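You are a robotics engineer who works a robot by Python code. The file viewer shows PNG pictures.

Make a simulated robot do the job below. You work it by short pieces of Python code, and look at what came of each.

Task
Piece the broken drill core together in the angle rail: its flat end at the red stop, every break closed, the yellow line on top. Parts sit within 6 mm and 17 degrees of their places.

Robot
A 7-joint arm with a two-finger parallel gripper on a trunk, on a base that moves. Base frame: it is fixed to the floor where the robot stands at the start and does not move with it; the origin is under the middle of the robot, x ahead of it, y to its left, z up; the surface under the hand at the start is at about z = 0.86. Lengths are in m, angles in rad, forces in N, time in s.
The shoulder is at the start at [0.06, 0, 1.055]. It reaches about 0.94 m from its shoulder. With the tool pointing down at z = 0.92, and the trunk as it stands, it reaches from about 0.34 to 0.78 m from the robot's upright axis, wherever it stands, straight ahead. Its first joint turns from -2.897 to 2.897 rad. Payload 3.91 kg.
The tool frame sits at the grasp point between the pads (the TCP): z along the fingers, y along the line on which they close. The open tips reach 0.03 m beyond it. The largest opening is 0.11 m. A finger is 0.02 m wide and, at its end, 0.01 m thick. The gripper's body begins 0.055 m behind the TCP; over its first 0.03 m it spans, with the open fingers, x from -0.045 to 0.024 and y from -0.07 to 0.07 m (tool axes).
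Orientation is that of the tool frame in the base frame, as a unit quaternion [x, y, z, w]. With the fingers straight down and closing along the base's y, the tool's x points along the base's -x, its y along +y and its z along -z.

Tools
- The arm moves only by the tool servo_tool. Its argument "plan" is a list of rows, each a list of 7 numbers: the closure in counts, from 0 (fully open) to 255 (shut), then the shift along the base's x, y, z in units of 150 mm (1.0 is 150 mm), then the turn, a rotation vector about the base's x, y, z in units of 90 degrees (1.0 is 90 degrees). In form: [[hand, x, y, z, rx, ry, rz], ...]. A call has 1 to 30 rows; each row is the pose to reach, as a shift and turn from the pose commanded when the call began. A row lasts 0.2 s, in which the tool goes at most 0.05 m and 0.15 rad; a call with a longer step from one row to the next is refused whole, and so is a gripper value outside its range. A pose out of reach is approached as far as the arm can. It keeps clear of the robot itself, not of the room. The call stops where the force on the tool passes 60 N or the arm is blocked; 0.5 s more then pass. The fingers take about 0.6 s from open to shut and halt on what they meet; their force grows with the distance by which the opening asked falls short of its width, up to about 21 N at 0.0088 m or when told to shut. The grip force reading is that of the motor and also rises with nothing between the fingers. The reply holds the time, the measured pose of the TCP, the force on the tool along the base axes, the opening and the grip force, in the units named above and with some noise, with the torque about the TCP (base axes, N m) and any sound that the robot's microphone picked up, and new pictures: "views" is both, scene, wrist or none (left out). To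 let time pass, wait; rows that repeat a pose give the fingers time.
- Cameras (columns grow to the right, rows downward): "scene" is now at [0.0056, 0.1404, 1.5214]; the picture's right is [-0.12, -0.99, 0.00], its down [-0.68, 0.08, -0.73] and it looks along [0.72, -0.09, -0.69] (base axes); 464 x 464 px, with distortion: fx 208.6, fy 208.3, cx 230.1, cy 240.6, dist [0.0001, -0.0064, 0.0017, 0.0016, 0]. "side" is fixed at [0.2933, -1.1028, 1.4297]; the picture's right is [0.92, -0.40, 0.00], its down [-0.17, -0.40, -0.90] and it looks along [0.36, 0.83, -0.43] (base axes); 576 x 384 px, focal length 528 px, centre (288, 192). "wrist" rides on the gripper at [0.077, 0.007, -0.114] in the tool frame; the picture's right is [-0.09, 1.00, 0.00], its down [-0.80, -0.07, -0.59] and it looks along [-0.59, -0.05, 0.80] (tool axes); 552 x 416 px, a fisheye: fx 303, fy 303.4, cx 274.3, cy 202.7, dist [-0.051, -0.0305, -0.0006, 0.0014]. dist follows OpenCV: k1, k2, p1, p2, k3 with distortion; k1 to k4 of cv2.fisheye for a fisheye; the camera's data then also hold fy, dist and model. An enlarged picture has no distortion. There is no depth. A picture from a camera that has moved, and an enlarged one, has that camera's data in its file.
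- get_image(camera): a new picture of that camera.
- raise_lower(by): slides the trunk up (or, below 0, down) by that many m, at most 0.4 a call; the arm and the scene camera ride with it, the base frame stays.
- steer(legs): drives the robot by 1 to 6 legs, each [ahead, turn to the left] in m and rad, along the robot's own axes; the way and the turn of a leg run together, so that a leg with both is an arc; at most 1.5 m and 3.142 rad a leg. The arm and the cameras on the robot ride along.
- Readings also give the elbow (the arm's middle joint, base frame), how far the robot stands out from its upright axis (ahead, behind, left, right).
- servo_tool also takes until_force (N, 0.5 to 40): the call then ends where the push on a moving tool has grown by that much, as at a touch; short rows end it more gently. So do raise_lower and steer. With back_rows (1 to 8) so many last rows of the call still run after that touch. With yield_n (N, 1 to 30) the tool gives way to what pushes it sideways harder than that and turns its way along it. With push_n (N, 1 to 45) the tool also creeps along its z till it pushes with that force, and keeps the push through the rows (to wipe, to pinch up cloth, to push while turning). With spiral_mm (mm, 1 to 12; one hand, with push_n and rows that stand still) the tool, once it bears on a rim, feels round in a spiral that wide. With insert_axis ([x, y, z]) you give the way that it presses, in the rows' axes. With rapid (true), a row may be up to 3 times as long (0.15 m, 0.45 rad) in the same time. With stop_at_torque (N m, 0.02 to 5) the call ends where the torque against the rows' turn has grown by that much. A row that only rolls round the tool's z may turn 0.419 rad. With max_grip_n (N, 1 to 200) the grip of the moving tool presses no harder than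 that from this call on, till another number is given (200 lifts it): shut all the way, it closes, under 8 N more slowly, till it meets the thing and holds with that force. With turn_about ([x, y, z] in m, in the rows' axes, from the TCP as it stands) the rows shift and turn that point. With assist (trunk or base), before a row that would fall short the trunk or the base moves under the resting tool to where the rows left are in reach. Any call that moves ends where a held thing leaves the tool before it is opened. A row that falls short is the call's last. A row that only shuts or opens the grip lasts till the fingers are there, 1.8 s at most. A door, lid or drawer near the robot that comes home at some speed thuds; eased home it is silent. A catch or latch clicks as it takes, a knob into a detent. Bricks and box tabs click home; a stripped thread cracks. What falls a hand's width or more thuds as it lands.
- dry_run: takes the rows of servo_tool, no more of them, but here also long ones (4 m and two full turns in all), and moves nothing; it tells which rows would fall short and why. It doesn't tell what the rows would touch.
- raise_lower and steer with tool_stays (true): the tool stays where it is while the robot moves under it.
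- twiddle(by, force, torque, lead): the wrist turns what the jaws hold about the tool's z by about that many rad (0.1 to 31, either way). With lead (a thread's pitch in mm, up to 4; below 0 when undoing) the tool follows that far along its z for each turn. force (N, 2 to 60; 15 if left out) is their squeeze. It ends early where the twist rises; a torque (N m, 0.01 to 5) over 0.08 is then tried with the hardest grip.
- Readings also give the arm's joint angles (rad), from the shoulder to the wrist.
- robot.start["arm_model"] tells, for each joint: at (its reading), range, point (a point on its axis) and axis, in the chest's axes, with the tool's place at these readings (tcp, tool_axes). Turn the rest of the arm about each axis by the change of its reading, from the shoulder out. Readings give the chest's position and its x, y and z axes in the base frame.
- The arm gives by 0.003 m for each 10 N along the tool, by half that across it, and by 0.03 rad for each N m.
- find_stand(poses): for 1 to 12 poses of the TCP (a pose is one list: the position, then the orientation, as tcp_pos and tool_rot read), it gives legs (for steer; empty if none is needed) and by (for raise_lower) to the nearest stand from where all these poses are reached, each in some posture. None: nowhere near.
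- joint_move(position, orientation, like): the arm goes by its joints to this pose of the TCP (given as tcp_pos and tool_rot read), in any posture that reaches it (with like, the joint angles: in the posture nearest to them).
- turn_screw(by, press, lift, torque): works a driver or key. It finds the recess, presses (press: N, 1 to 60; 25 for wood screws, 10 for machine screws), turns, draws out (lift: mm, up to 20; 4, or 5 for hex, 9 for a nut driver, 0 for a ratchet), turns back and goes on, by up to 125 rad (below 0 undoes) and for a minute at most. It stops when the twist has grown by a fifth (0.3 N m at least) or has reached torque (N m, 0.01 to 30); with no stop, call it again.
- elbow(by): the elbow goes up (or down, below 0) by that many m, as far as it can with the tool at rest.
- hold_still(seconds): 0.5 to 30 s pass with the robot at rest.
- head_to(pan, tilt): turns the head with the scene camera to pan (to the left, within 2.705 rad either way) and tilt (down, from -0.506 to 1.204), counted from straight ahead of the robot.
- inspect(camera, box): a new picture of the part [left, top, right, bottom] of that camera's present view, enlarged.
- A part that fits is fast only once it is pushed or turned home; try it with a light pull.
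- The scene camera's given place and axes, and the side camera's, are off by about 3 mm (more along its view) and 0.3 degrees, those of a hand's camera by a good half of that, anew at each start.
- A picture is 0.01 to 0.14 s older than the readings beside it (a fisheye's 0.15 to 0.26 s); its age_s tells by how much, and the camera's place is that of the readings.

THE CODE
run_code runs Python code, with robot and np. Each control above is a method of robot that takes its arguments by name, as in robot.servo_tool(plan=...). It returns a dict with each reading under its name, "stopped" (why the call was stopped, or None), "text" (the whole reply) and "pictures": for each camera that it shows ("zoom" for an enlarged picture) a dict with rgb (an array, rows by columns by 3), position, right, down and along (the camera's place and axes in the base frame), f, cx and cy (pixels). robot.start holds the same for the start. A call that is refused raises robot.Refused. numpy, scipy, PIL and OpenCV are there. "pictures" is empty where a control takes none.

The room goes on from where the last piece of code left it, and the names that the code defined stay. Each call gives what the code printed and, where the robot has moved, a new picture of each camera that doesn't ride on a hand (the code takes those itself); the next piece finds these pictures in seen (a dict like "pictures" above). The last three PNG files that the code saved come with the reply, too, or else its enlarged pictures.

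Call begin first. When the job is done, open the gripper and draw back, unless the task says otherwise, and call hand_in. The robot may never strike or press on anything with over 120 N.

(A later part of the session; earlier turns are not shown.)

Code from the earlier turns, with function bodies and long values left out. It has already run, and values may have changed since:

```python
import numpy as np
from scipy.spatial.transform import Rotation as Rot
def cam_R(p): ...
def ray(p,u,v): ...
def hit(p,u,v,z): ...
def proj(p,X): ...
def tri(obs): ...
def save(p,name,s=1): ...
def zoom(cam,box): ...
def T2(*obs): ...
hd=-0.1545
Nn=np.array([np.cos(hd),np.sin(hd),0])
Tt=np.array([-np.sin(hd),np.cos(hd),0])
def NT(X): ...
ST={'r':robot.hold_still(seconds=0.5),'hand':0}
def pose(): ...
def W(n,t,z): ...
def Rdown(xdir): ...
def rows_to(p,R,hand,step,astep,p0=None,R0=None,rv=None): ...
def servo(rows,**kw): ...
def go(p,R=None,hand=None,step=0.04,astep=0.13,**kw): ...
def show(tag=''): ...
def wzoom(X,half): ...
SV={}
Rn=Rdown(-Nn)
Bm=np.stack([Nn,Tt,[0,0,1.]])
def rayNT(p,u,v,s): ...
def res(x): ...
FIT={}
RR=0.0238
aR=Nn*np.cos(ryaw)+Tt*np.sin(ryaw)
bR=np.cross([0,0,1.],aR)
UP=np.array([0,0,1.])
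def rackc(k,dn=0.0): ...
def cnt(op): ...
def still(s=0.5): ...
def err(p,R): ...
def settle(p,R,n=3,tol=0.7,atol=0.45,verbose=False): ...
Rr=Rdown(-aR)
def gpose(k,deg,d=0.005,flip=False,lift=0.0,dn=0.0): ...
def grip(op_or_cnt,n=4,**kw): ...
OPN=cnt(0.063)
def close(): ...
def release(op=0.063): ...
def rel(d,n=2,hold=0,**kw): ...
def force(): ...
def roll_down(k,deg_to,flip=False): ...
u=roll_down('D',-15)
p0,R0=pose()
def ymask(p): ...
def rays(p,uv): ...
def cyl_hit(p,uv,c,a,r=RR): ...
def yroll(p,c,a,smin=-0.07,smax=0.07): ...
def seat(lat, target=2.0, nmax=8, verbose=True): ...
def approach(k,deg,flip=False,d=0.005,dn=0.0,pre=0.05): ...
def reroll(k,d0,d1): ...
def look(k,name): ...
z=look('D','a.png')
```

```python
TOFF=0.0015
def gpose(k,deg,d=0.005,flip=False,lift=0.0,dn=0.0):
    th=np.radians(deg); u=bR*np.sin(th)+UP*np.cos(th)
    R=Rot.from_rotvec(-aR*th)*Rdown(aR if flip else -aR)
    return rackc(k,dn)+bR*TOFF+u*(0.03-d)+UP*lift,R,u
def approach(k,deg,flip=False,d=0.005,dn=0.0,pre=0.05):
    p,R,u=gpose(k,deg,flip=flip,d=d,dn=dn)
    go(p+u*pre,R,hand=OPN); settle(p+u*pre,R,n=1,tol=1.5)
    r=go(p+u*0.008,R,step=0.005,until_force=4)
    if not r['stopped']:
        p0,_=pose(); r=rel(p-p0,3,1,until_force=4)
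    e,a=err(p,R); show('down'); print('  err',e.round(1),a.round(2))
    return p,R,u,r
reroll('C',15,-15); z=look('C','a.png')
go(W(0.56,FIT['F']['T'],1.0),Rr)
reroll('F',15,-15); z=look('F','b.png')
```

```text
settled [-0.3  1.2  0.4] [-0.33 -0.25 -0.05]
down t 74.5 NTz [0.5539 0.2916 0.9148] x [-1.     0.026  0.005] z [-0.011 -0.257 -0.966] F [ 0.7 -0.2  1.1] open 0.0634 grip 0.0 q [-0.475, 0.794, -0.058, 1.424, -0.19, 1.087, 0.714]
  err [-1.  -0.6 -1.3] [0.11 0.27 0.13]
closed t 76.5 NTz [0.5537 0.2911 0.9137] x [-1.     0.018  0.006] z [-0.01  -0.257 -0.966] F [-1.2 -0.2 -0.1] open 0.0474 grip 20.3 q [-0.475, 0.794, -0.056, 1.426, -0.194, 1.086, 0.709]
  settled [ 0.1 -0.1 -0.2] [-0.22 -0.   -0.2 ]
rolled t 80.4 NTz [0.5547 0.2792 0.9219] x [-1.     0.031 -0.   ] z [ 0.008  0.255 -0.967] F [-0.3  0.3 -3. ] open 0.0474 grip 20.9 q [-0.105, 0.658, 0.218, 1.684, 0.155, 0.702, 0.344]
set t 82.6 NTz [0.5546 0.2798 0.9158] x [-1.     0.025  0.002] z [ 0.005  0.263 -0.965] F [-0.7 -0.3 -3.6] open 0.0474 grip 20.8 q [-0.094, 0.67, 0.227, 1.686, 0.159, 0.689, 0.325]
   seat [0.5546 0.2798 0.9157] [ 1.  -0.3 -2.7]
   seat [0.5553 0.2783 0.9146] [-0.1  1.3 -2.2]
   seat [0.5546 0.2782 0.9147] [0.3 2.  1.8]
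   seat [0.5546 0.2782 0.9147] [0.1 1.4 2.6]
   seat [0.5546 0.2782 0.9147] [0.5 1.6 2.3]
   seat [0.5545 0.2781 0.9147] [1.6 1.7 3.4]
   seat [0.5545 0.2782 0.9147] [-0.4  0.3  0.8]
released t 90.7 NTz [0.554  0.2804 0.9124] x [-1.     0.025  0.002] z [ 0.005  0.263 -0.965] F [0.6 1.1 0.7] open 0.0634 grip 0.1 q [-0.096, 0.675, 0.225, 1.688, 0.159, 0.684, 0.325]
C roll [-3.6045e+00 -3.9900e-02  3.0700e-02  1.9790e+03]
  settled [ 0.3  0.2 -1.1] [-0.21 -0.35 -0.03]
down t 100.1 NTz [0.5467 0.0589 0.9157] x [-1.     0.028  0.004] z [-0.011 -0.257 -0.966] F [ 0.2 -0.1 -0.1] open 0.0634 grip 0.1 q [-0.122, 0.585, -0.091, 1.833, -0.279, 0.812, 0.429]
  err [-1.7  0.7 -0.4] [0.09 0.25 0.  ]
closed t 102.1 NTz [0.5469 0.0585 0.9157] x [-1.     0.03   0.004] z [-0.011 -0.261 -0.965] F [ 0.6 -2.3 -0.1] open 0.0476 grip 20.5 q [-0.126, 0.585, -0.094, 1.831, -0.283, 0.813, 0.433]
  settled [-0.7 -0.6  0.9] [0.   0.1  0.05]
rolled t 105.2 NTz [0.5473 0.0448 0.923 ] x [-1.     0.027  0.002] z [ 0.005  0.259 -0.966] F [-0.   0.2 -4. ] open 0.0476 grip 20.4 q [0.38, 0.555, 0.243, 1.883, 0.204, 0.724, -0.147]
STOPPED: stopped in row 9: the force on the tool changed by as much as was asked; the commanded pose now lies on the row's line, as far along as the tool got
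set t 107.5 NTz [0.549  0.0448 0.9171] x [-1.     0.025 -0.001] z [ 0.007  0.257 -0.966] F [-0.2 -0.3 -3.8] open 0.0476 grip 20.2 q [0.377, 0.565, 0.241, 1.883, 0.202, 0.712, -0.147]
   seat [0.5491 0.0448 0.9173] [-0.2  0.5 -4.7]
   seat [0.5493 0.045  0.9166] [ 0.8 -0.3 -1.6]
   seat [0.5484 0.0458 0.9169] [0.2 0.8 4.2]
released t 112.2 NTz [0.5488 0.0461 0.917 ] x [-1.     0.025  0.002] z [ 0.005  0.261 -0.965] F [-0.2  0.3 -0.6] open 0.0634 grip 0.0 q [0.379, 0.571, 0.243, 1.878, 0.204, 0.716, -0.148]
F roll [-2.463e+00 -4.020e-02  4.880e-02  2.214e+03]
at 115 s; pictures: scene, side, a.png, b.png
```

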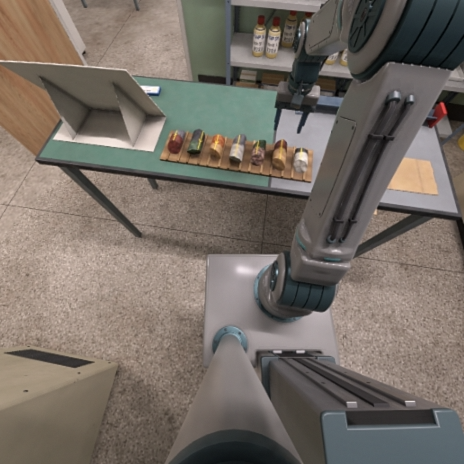

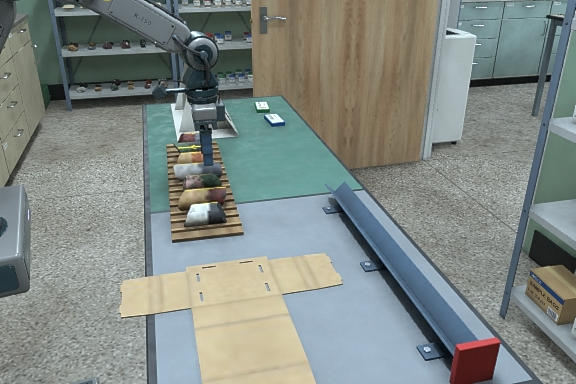

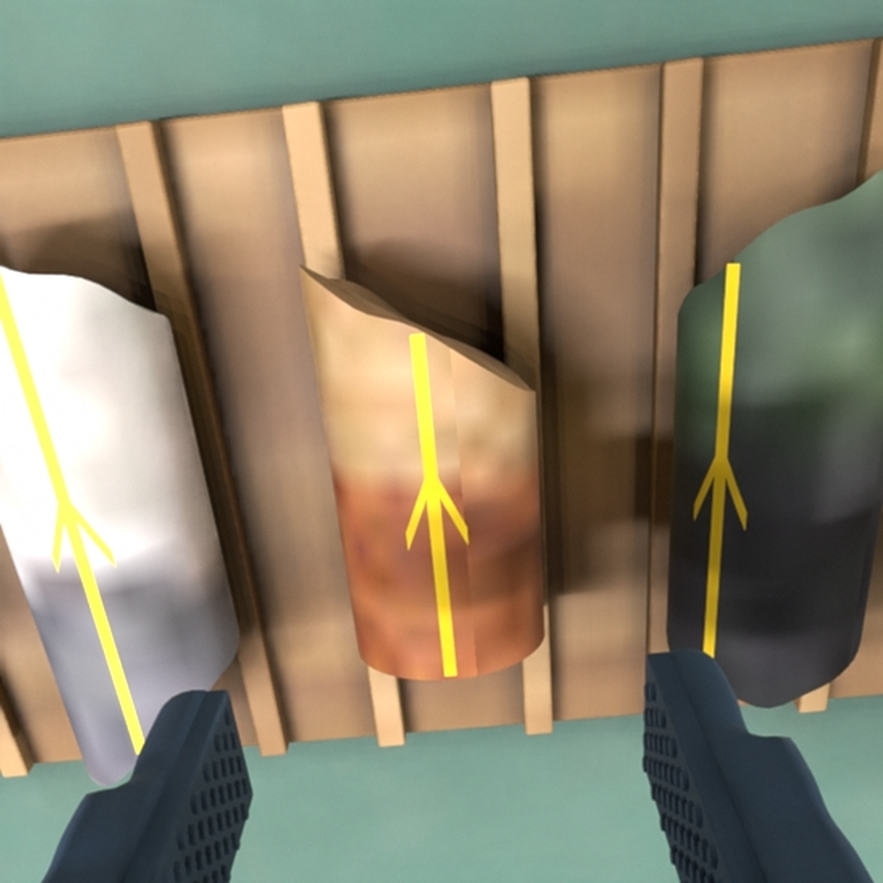

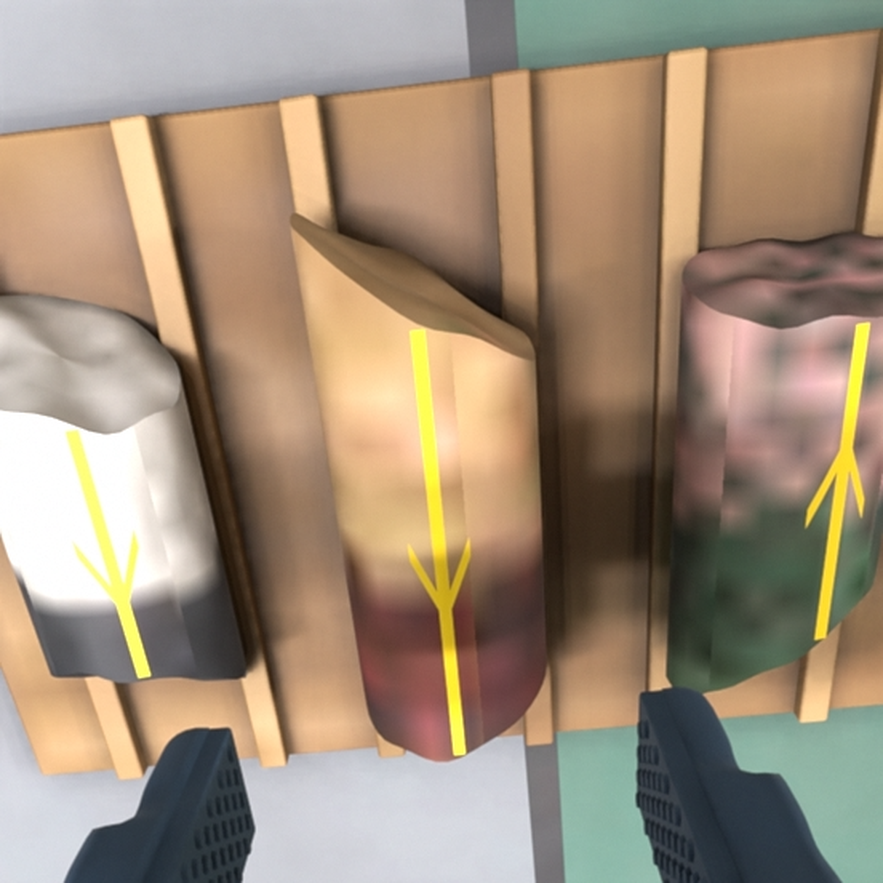

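```python
go(W(0.55,FIT['G']['T'],1.0),Rr)
reroll('G',15,0); z=look('G','a.png')
go(W(0.55,FIT['E']['T'],1.0),Rr)
reroll('E',15,0); z=look('E','b.png')
go(W(0.56,FIT['B']['T'],1.0),Rr)
reroll('B',-15,15); z=look('B','c.png')
```

```text
settled [ 0.2 -0.9  0.5] [-0.23  0.    0.04]
down t 120.7 NTz [ 0.5459 -0.0196  0.9165] x [-1.     0.027 -0.002] z [-0.005 -0.259 -0.966] F [-0.3 -0.5 -0.2] open 0.0634 grip 0.1 q [0.068, 0.559, -0.047, 1.88, -0.349, 0.752, 0.335]
  err [-0.3  0.   0.4] [-0.   -0.1   0.05]
closed t 122.7 NTz [ 0.5461 -0.0198  0.9162] x [-1.     0.029 -0.002] z [-0.006 -0.255 -0.967] F [ 0.1 -0.7  0.3] open 0.0478 grip 21.0 q [0.072, 0.559, -0.045, 1.88, -0.346, 0.752, 0.33]
  settled [ 0.9  0.7 -1.6] [0.22 0.13 0.13]
rolled t 125.8 NTz [ 0.5469 -0.0254  0.9214] x [-1.     0.026  0.002] z [-0.002  0.004 -1.   ] F [-0.6 -0.2 -3.1] open 0.0478 grip 20.9 q [0.326, 0.538, 0.124, 1.874, -0.087, 0.738, 0.026]
STOPPED: stopped in row 9: the force on the tool changed by as much as was asked; the commanded pose now lies on the row's line, as far along as the tool got
set t 128.3 NTz [ 0.5456 -0.0264  0.9173] x [-0.999  0.034  0.002] z [-0.002  0.004 -1.   ] F [ 0.6  0.1 -2.6] open 0.0478 grip 20.8 q [0.323, 0.545, 0.12, 1.881, -0.087, 0.723, 0.035]
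   seat [ 0.5456 -0.0264  0.9173] [-0.2  0.2 -2.8]
   seat [ 0.5444 -0.0267  0.9155] [ 1.1  1.  -0.5]
   seat [ 0.5444 -0.0266  0.9155] [ 0.2 -0.3  2.2]
released t 133.0 NTz [ 0.5448 -0.0265  0.9154] x [-0.999  0.036 -0.002] z [ 0.002  0.002 -1.   ] F [0.5 0.1 0.5] open 0.0633 grip 0.0 q [0.321, 0.545, 0.119, 1.883, -0.089, 0.717, 0.037]
G roll [-1.0115e+00 -3.1400e-02  5.0000e-03  9.7500e+02]
  settled [0.1 0.4 0.8] [0.23 0.16 0.14]
down t 141.6 NTz [0.5503 0.1367 0.9178] x [-0.999  0.034  0.002] z [-0.01  -0.257 -0.966] F [ 1.3 -0.3 -0.7] open 0.0633 grip 0.1 q [-0.162, 0.628, 0.047, 1.744, -0.346, 0.904, 0.62]
  err [-0.3  1.   1.7] [ 0.1   0.09 -0.32]
closed t 143.6 NTz [0.5504 0.1369 0.9175] x [-0.999  0.034  0.001] z [-0.01  -0.259 -0.966] F [ 0.6 -0.5  0.2] open 0.0473 grip 20.7 q [-0.164, 0.628, 0.045, 1.742, -0.346, 0.904, 0.621]
  settled [-0.  -0.2 -1.3] [-0.11 -0.01  0.02]
rolled t 146.4 NTz [0.5504 0.129  0.9217] x [-1.     0.028 -0.   ] z [ 0.    -0.002 -1.   ] F [-0.5  0.4 -3.5] open 0.0473 grip 21.2 q [0.054, 0.574, 0.18, 1.813, -0.143, 0.766, 0.384]
STOPPED: stopped in row 9: the force on the tool changed by as much as was asked; the commanded pose now lies on the row's line, as far along as the tool got
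set t 148.8 NTz [0.5511 0.1305 0.9174] x [-1.     0.028  0.002] z [-0.002 -0.002 -1.   ] F [ 0.2  0.  -2. ] open 0.0473 grip 20.5 q [0.051, 0.585, 0.178, 1.81, -0.143, 0.761, 0.386]
   seat [0.5511 0.1303 0.9174] [-0.   0.7 -1.8]
   seat [0.5508 0.1303 0.9174] [2.3 1.1 0.9]
released t 152.3 NTz [0.5509 0.1308 0.9171] x [-1.     0.028  0.002] z [-0.002 -0.002 -1.   ] F [ 0.5 -0.1  0.5] open 0.0635 grip 0.1 q [0.049, 0.586, 0.178, 1.81, -0.143, 0.761, 0.386]
E roll [-3.872e-01 -3.200e-02  2.940e-02  1.613e+03]
  settled [-0.4  0.3 -0.4] [ 0.01 -0.12 -0.09]
down t 161.1 NTz [0.5569 0.3582 0.9153] x [-1.     0.03  -0.002] z [ 0.01   0.259 -0.966] F [ 1.  -0.2 -0.2] open 0.0635 grip 0.1 q [-0.176, 0.764, 0.311, 1.527, 0.009, 0.73, 0.565]
  err [ 0.1  1.3 -0.8] [ 0.01 -0.12 -0.09]
closed t 162.9 NTz [0.5571 0.3585 0.915 ] x [-1.     0.03  -0.002] z [ 0.009  0.261 -0.965] F [-0.4  0.   0.7] open 0.0473 grip 20.6 q [-0.176, 0.764, 0.311, 1.525, 0.01, 0.73, 0.564]
  settled [-0.8  1.2 -0.2] [-0.02  0.15  0.13]
rolled t 166.4 NTz [0.5563 0.371  0.9219] x [-1.     0.026  0.003] z [-0.009 -0.259 -0.966] F [ 0.3  1.  -3. ] open 0.0473 grip 20.8 q [-0.506, 0.913, 0.059, 1.164, -0.253, 1.253, 0.829]
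set t 168.5 NTz [0.5581 0.369  0.914 ] x [-1.     0.026  0.003] z [-0.009 -0.257 -0.966] F [-0.5  0.6 -2.6] open 0.0473 grip 20.8 q [-0.49, 0.923, 0.086, 1.168, -0.276, 1.243, 0.841]
   seat [0.558  0.3691 0.9139] [-0.4 -0.7 -0.1]
   seat [0.5577 0.3688 0.914 ] [1.6 1.5 0.2]
   seat [0.5576 0.3688 0.9139] [2.2 0.6 2.8]
released t 173.4 NTz [0.5576 0.3688 0.9147] x [-1.     0.027  0.   ] z [-0.007 -0.261 -0.965] F [-0.4 -0.8  0.8] open 0.0635 grip 0.2 q [-0.492, 0.922, 0.084, 1.173, -0.276, 1.241, 0.845]
B roll [-1.49094e+01 -4.56000e-02  4.18000e-02  1.95600e+03]
at 176 s; pictures: scene, side, a.png, b.png, c.png
```

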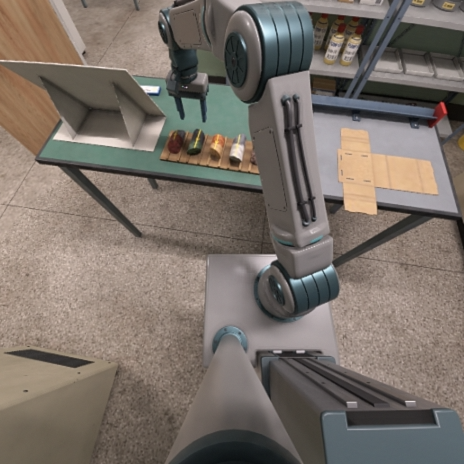

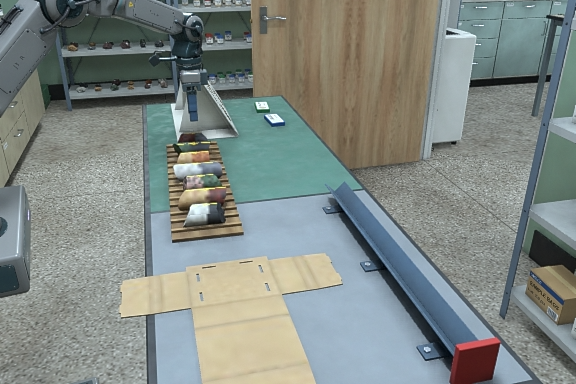

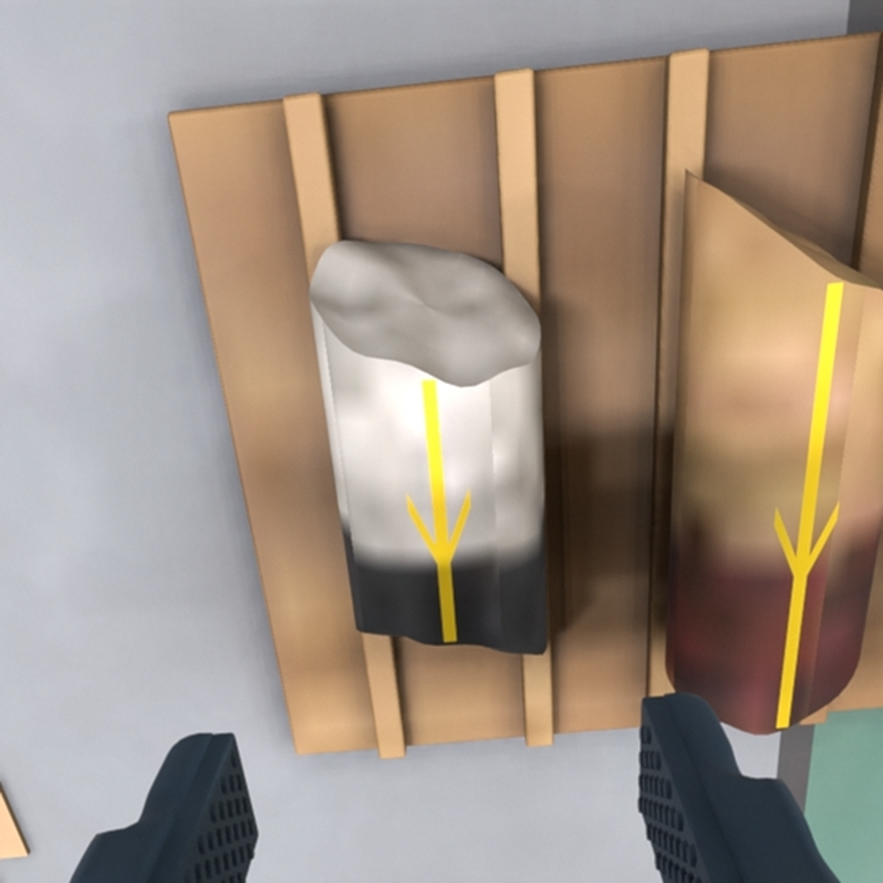

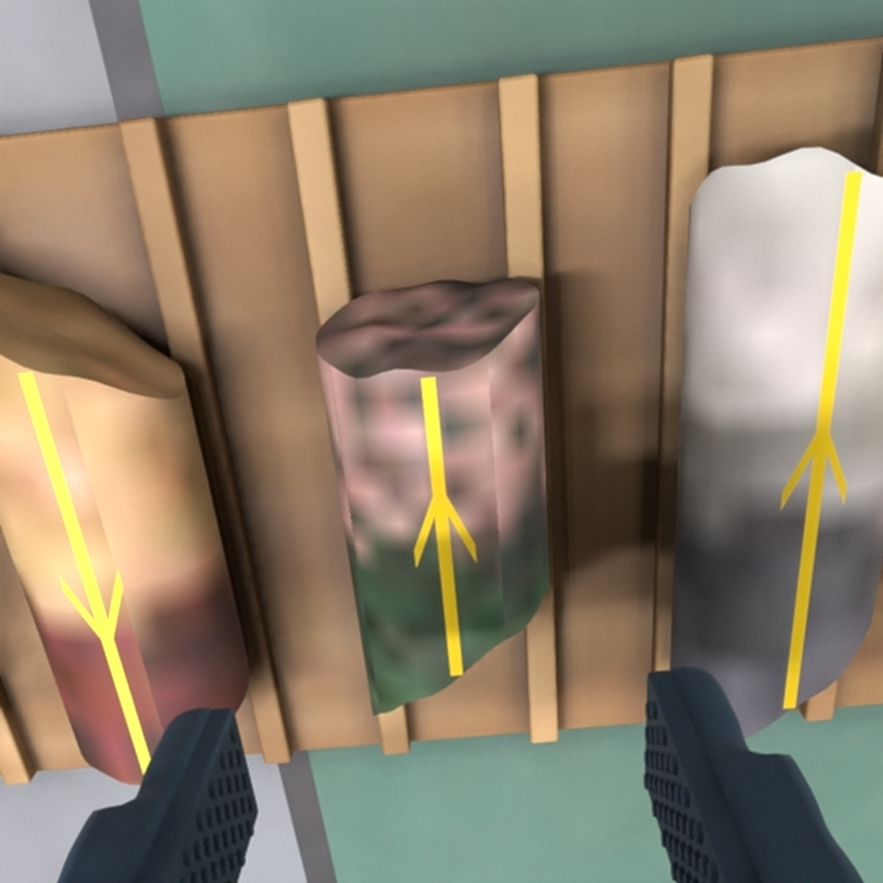

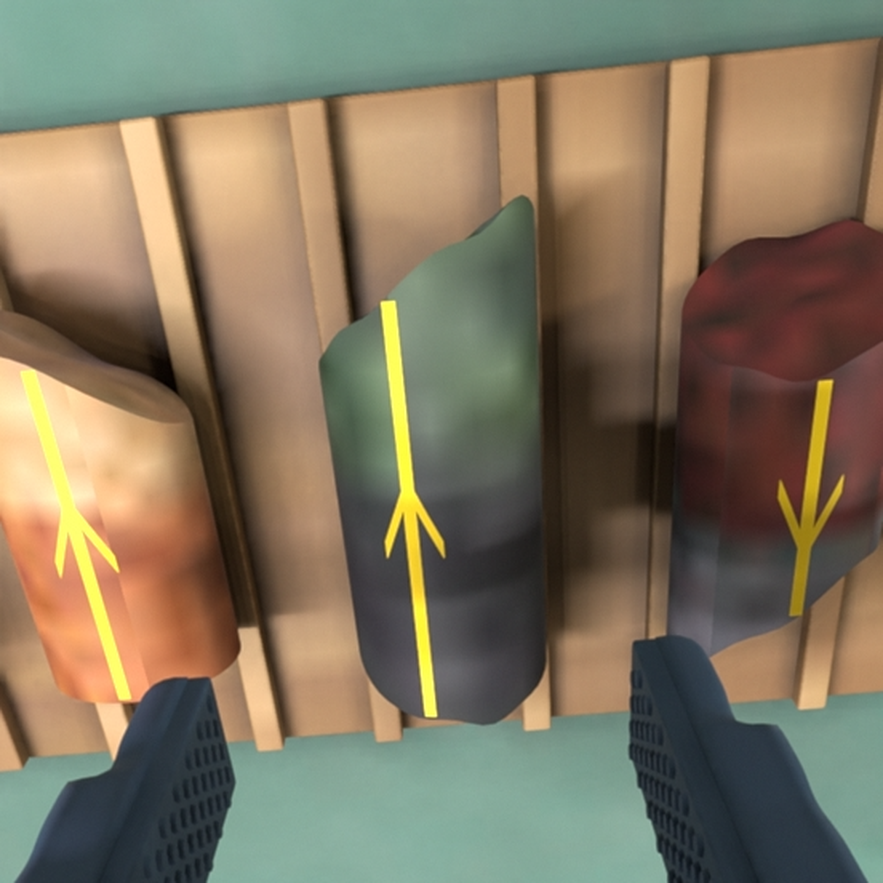

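```python
go(W(0.56,FIT['B']['T'],1.0),Rr)
reroll('B',-15,0); zB=look('B','a.png')
print('A',yroll(zB,rackc('A'),aR))
go(W(0.45,0.15,1.12),Rr)
r=robot.head_to(pan=-2.3,tilt=0.95); save(r['pictures']['scene'],'b.png',2); S4=r['pictures']['scene']
r=robot.head_to(pan=2.5,tilt=0.95); save(r['pictures']['scene'],'c.png',2); S5=r['pictures']['scene']
```

```text
settled [ 0.8  0.5 -0.5] [ 0.02 -0.24  0.  ]
down t 181.9 NTz [0.556  0.3587 0.9176] x [-1.     0.028 -0.004] z [ 0.011  0.259 -0.966] F [ 0.4 -1.3  0. ] open 0.0635 grip 0.0 q [-0.197, 0.752, 0.279, 1.532, 0.042, 0.731, 0.541]
  err [-0.8  1.8  1.5] [ 0.02 -0.24  0.  ]
closed t 183.7 NTz [0.5562 0.3582 0.9161] x [-1.     0.027  0.005] z [ 0.002  0.254 -0.967] F [-0.3 -0.5  0.4] open 0.0472 grip 20.8 q [-0.199, 0.757, 0.279, 1.52, 0.042, 0.745, 0.543]
  settled [-0.1  1.5 -0.4] [-0.35  0.09 -0.21]
rolled t 186.9 NTz [0.5569 0.3648 0.9226] x [-0.999  0.032  0.001] z [-0.002 -0.006 -1.   ] F [ 0.1  0.3 -3.9] open 0.0472 grip 21.2 q [-0.389, 0.806, 0.126, 1.358, -0.112, 0.99, 0.724]
STOPPED: stopped in row 9: the force on the tool changed by as much as was asked; the commanded pose now lies on the row's line, as far along as the tool got
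set t 189.3 NTz [0.558 0.362 0.918] x [-1.     0.03   0.004] z [-0.004  0.004 -1.   ] F [ 0.   0.4 -1.3] open 0.0472 grip 20.7 q [-0.382, 0.812, 0.127, 1.361, -0.106, 0.976, 0.716]
   seat [0.5581 0.362  0.918 ] [ 0.1 -0.3 -2.3]
   seat [0.5581 0.3619 0.918 ] [1.7 2.1 0.8]
   seat [0.558  0.3619 0.918 ] [1.9 1.1 2. ]
released t 194.1 NTz [0.5583 0.3627 0.9181] x [-1.     0.03   0.004] z [-0.004  0.002 -1.   ] F [-0.5 -0.2 -0.3] open 0.0627 grip 0.1 q [-0.386, 0.812, 0.127, 1.363, -0.106, 0.976, 0.719]
B roll [-1.2174e+00 -4.4500e-02  4.2500e-02  2.1590e+03]
A [-6.604e-01 -2.510e-02 -5.000e-04  6.480e+02]
at 205 s; pictures: scene, side, a.png, b.png, c.png
```

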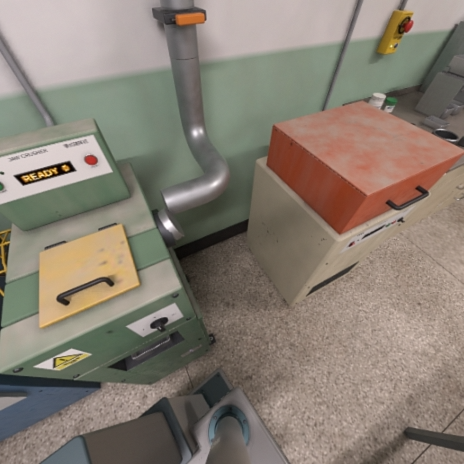

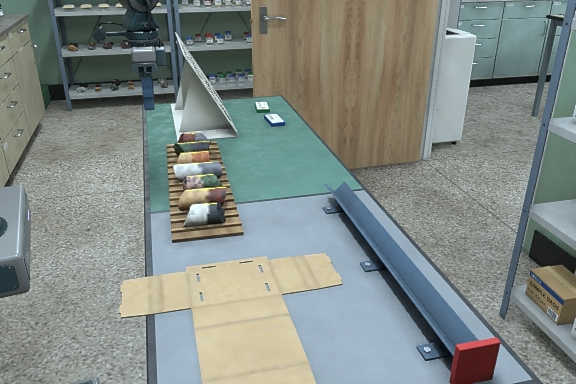

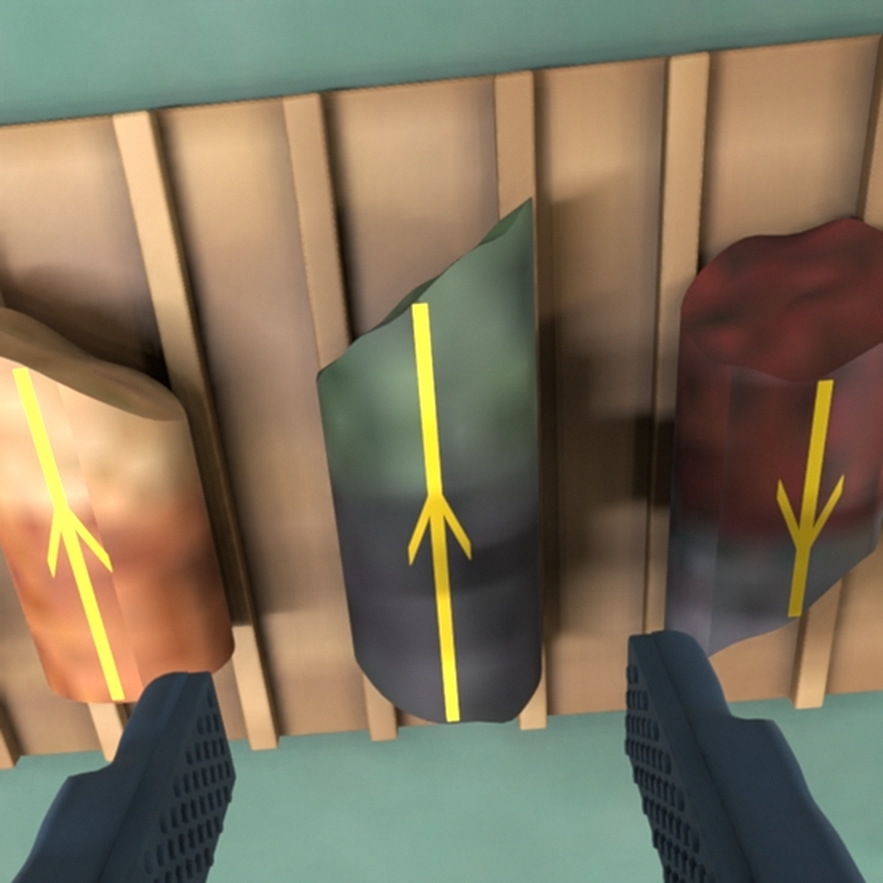

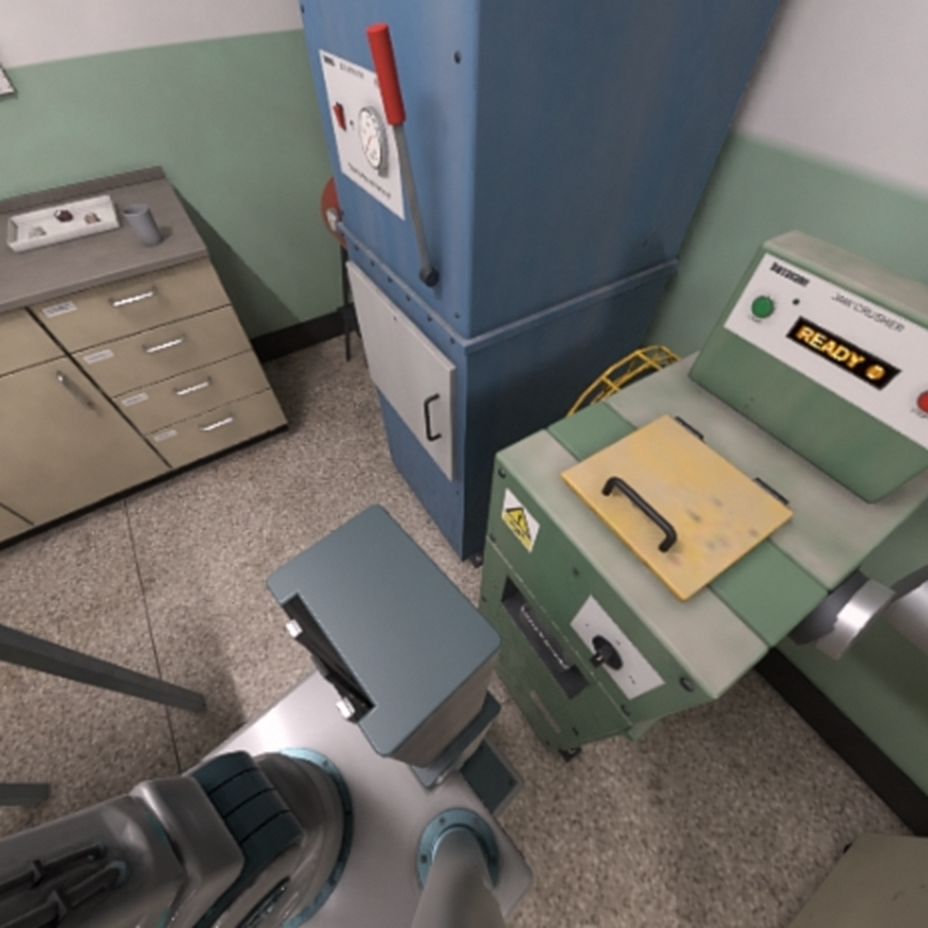

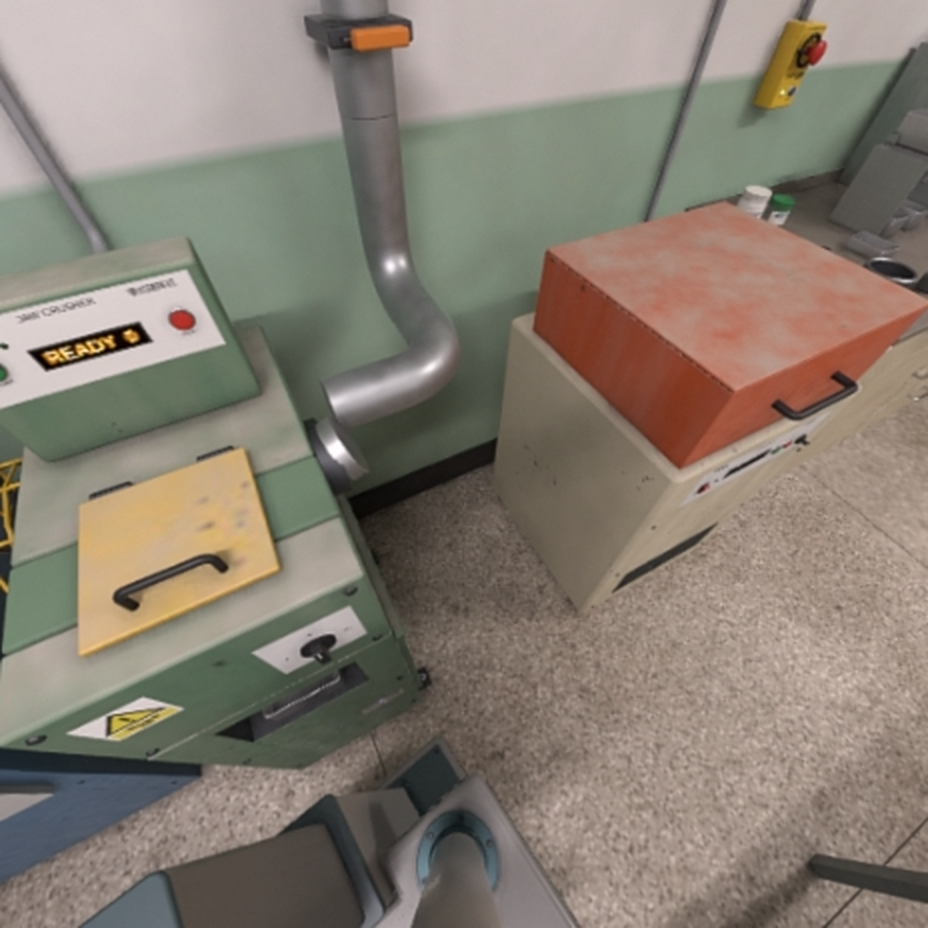

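```python
for nm,p,u,v,z in [('green foot L',S4,570,757,0),('green foot L',S5,425,685,0),('blue foot',S4,478,565,0),('blue far foot',S4,395,470,0),('beige corner',S5,582,610,0),('table leg R',S4,203,708,0),('table leg R far',S4,45,797,0),('base corner',S5,440,738,0.25),('base corner',S4,523,783,0.25),('base corner .15',S4,523,783,0.15),('green top corner .9',S4,497,452,0.9),('green top corner .9',S4,712,697,0.9),('green top corner .8',S4,712,697,0.8)]:
    X=hit(p,u/2,v/2,z); print(nm,X.round(3),NT(X))
Rrail=Rdown(-Tt)
def P7(p,R): return [*map(float,p),*map(float,R.as_quat())]
poses=[P7(W(0.858,-0.52,0.93),Rrail),P7(W(0.858,-0.05,0.93),Rrail),P7(W(0.858,-0.5,1.0),Rrail),P7(rackc('A')+UP*0.025,Rr),P7(rackc('G')+UP*0.025,Rr)]
r=robot.find_stand(poses=poses); print(r['text'])
r=robot.find_stand(poses=poses[:3]); print(r['text'])
```

```text
green foot L [-0.409  0.272  0.   ] [-0.4459  0.2062  0.    ]
green foot L [-0.408  0.254  0.   ] [-0.4425  0.1881  0.    ]
blue foot [-0.629 -0.364  0.   ] [-0.565  -0.4565  0.    ]
blue far foot [-0.665 -0.952 -0.   ] [-0.5109 -1.0429 -0.    ]
beige corner [-0.272  0.849  0.   ] [-0.3998  0.7974  0.    ]
table leg R [ 0.366 -0.592 -0.   ] [ 0.4531 -0.5291 -0.    ]
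table leg R far [ 0.813 -0.675  0.   ] [ 0.9069 -0.5414  0.    ]
base corner [-0.237  0.205  0.25 ] [-0.2658  0.1662  0.25  ]
base corner [-0.235  0.201  0.25 ] [-0.2631  0.1624  0.25  ]
base corner .15 [-0.244  0.209  0.15 ] [-0.273   0.1694  0.15  ]
green top corner .9 [-0.511 -0.232  0.9  ] [-0.4688 -0.3076  0.9   ]
green top corner .9 [-0.428  0.248  0.9  ] [-0.4608  0.1791  0.9   ]
green top corner .8 [-0.478  0.273  0.8  ] [-0.5141  0.1962  0.8   ]
legs: [[0.0, -0.541], [0.4373, 0.0], [0.0, 0.541]]
by: -0.2
legs: [[0.0, -0.927], [0.375, 0.0], [0.0, 0.927]]
by: 0.1
at 205 s; pictures: scene, side
```

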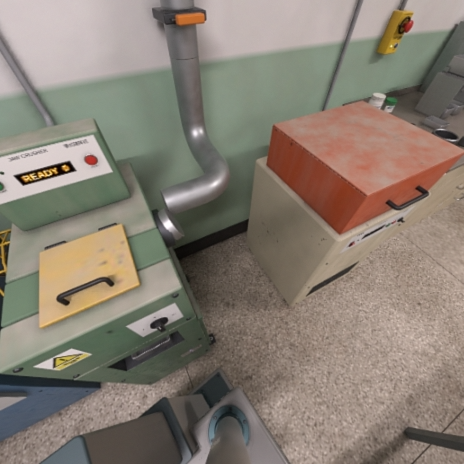

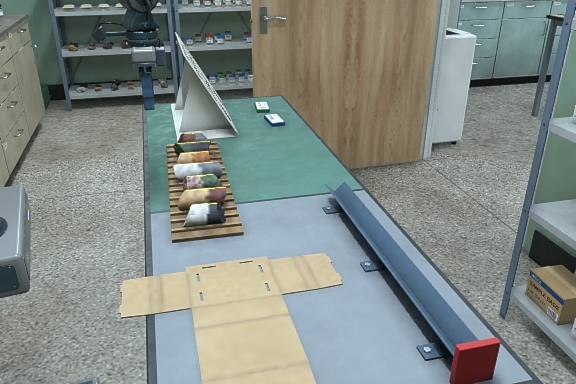

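```python
def base():
    r=ST['r']; c=np.array(r['chest position']); ax=np.array(r['chest axes'])
    x,y,h=r['robot x, y, heading']
    return c@Nn,c@Tt,np.arctan2(ax[0][1],ax[0][0])-hd,(x,y,h)
go(np.array([0.42,0,1.15]),Rdown([-1,0,0])); show()
robot.head_to(pan=0.0,tilt=1.1)
n,t,h,_=base(); print(base())
dN,dT=0.055-n,-0.25-t; ang=np.arctan2(dT,dN)
r=robot.steer(legs=[[0,float(ang-h)],[float(np.hypot(dN,dT)),0],[0,float(-ang)]]); ST['r']=r
print(r['text']); print(base())
```

```text
t 206.4 NTz [0.4144 0.0639 1.149 ] x [-0.988 -0.152 -0.004] z [ 0.003  0.005 -1.   ] F [ 0.6 -0.3 -0.9] open 0.0627 grip 0.1 q [-0.005, -0.056, -0.01, 1.969, 0.003, 1.227, -0.003]
(np.float64(0.00017331771979670676), np.float64(0.0008366367001300327), np.float64(0.15440000000033333), (0.0035, 0.0007, 0.002))
t: 217.8
tcp_pos: [0.423, -0.3287, 1.1491]
tool_rot: [0.085, 0.996, -0.001, 0.001]
wrist_force: [0.2, 0.2, 0.8]
wrist_torque: [-0.01, 0.01, 0.0]
opening: 0.0627
finger_force: 0.1
joint angles: [-0.007, -0.054, -0.009, 1.965, -0.003, 1.23, 0.003]
elbow: [0.0886, -0.2705, 1.4358]
trunk travel left (down, up): [-0.499, 0.111]
robot x, y, heading: [0.0123, -0.2565, -0.167]
stands out: [0.465, 0.254, 0.258, 0.258]
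chest position: [0.0099, -0.2571, 1.0539]
chest axes: [[0.9862, -0.1653, 0.0], [0.1653, 0.9862, -0.0001], [0.0, 0.0001, 1.0]]
head pan, tilt: [0.0, 1.1]
(np.float64(0.04934618680283402), np.float64(-0.25251410623571074), np.float64(-0.011569351219433782), (0.0123, -0.2565, -0.167))
at 218 s; pictures: scene, side
```

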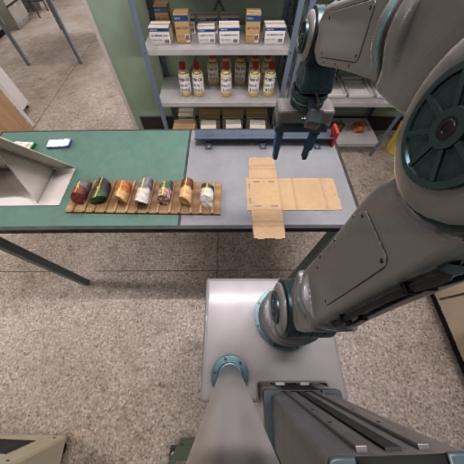

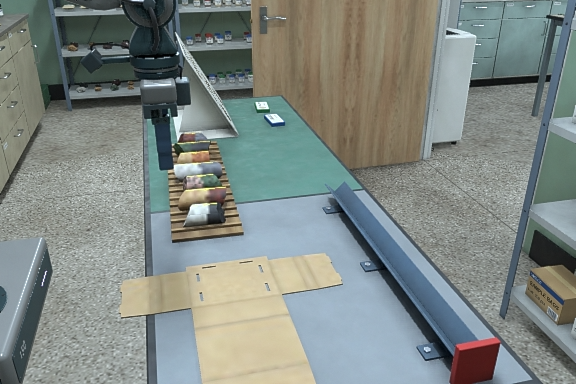

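```python
r=robot.steer(legs=[[0,0.011],[0.112,0]]); ST['r']=r; print(r['stopped'],base())
r=robot.head_to(pan=-0.3,tilt=1.2); save(r['pictures']['scene'],'a.png',2); ST['r']=r
```

```text
None (np.float64(0.16191464512408693), np.float64(-0.25269352523232763), np.float64(0.0007938628016445903), (0.123, -0.2743, -0.157))
at 221 s; pictures: scene, side, a.png
```

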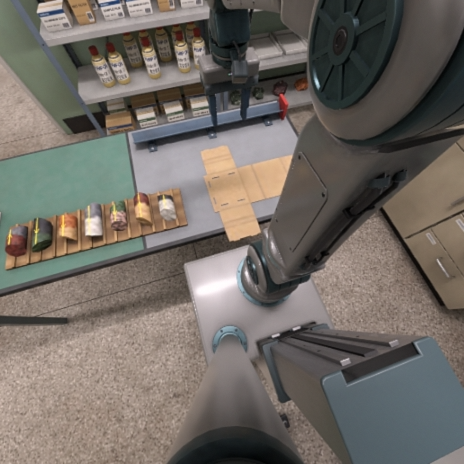

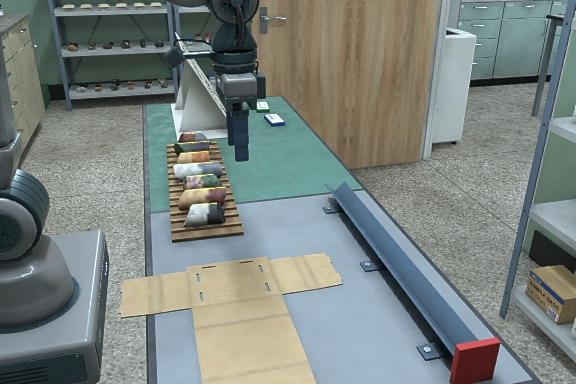

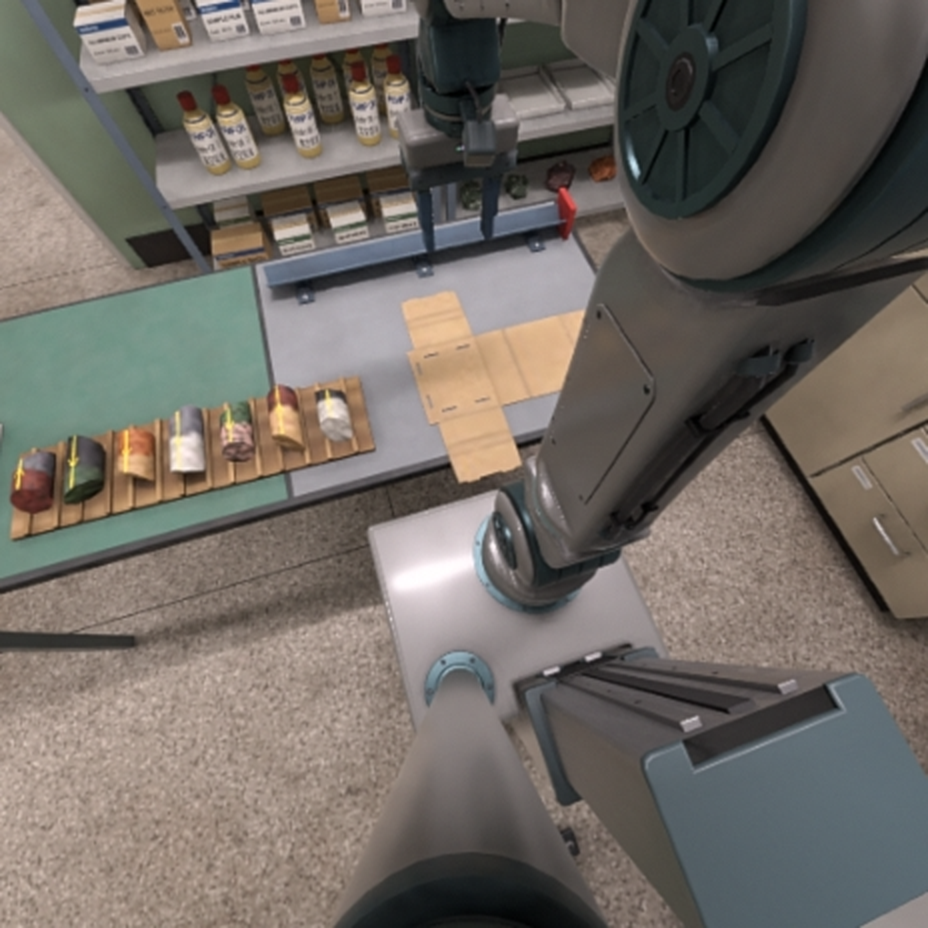

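```python
RV={}
go(W(0.80,-0.45,1.03),Rn); still(); show()
RV['a']=wzoom(W(0.858,-0.52,0.89),80); save(RV['a'][1],'a.png',1.6)
go(W(0.858,-0.48,1.0),Rrail); still(); show()
RV['b']=wzoom(W(0.858,-0.51,0.89),85); save(RV['b'][1],'b.png',1.6)
go(W(0.858,-0.02,1.0),Rrail); still(); show()
RV['c']=wzoom(W(0.858,-0.02,0.89),85); save(RV['c'][1],'c.png',1.6)
```

```text
t 223.8 NTz [ 0.8001 -0.4506  1.0289] x [-1.     0.004 -0.   ] z [ 0.    -0.002 -1.   ] F [-0.3 -0.1 -0.1] open 0.0627 grip 0.0 q [0.264, 0.682, -0.112, 1.262, 0.073, 1.201, -0.374]
 t 227.8 NTz [ 0.8566 -0.4791  1.0004] x [ 0.007 -1.    -0.003] z [-0.003  0.003 -1.   ] F [-0.6 -0.5  0.9] open 0.0627 grip 0.0 q [0.435, 0.927, 0.218, 0.899, -0.18, 1.335, -1.838]
 t 231.6 NTz [ 0.8595 -0.0204  1.0009] x [-0.001 -1.     0.004] z [-0.001 -0.004 -1.   ] F [-0.2  0.4  0.8] open 0.0627 grip 0.1 q [-0.25, 0.941, 0.246, 0.874, -0.204, 1.347, -1.126]
at 232 s; pictures: scene, side, a.png, b.png, c.png
```

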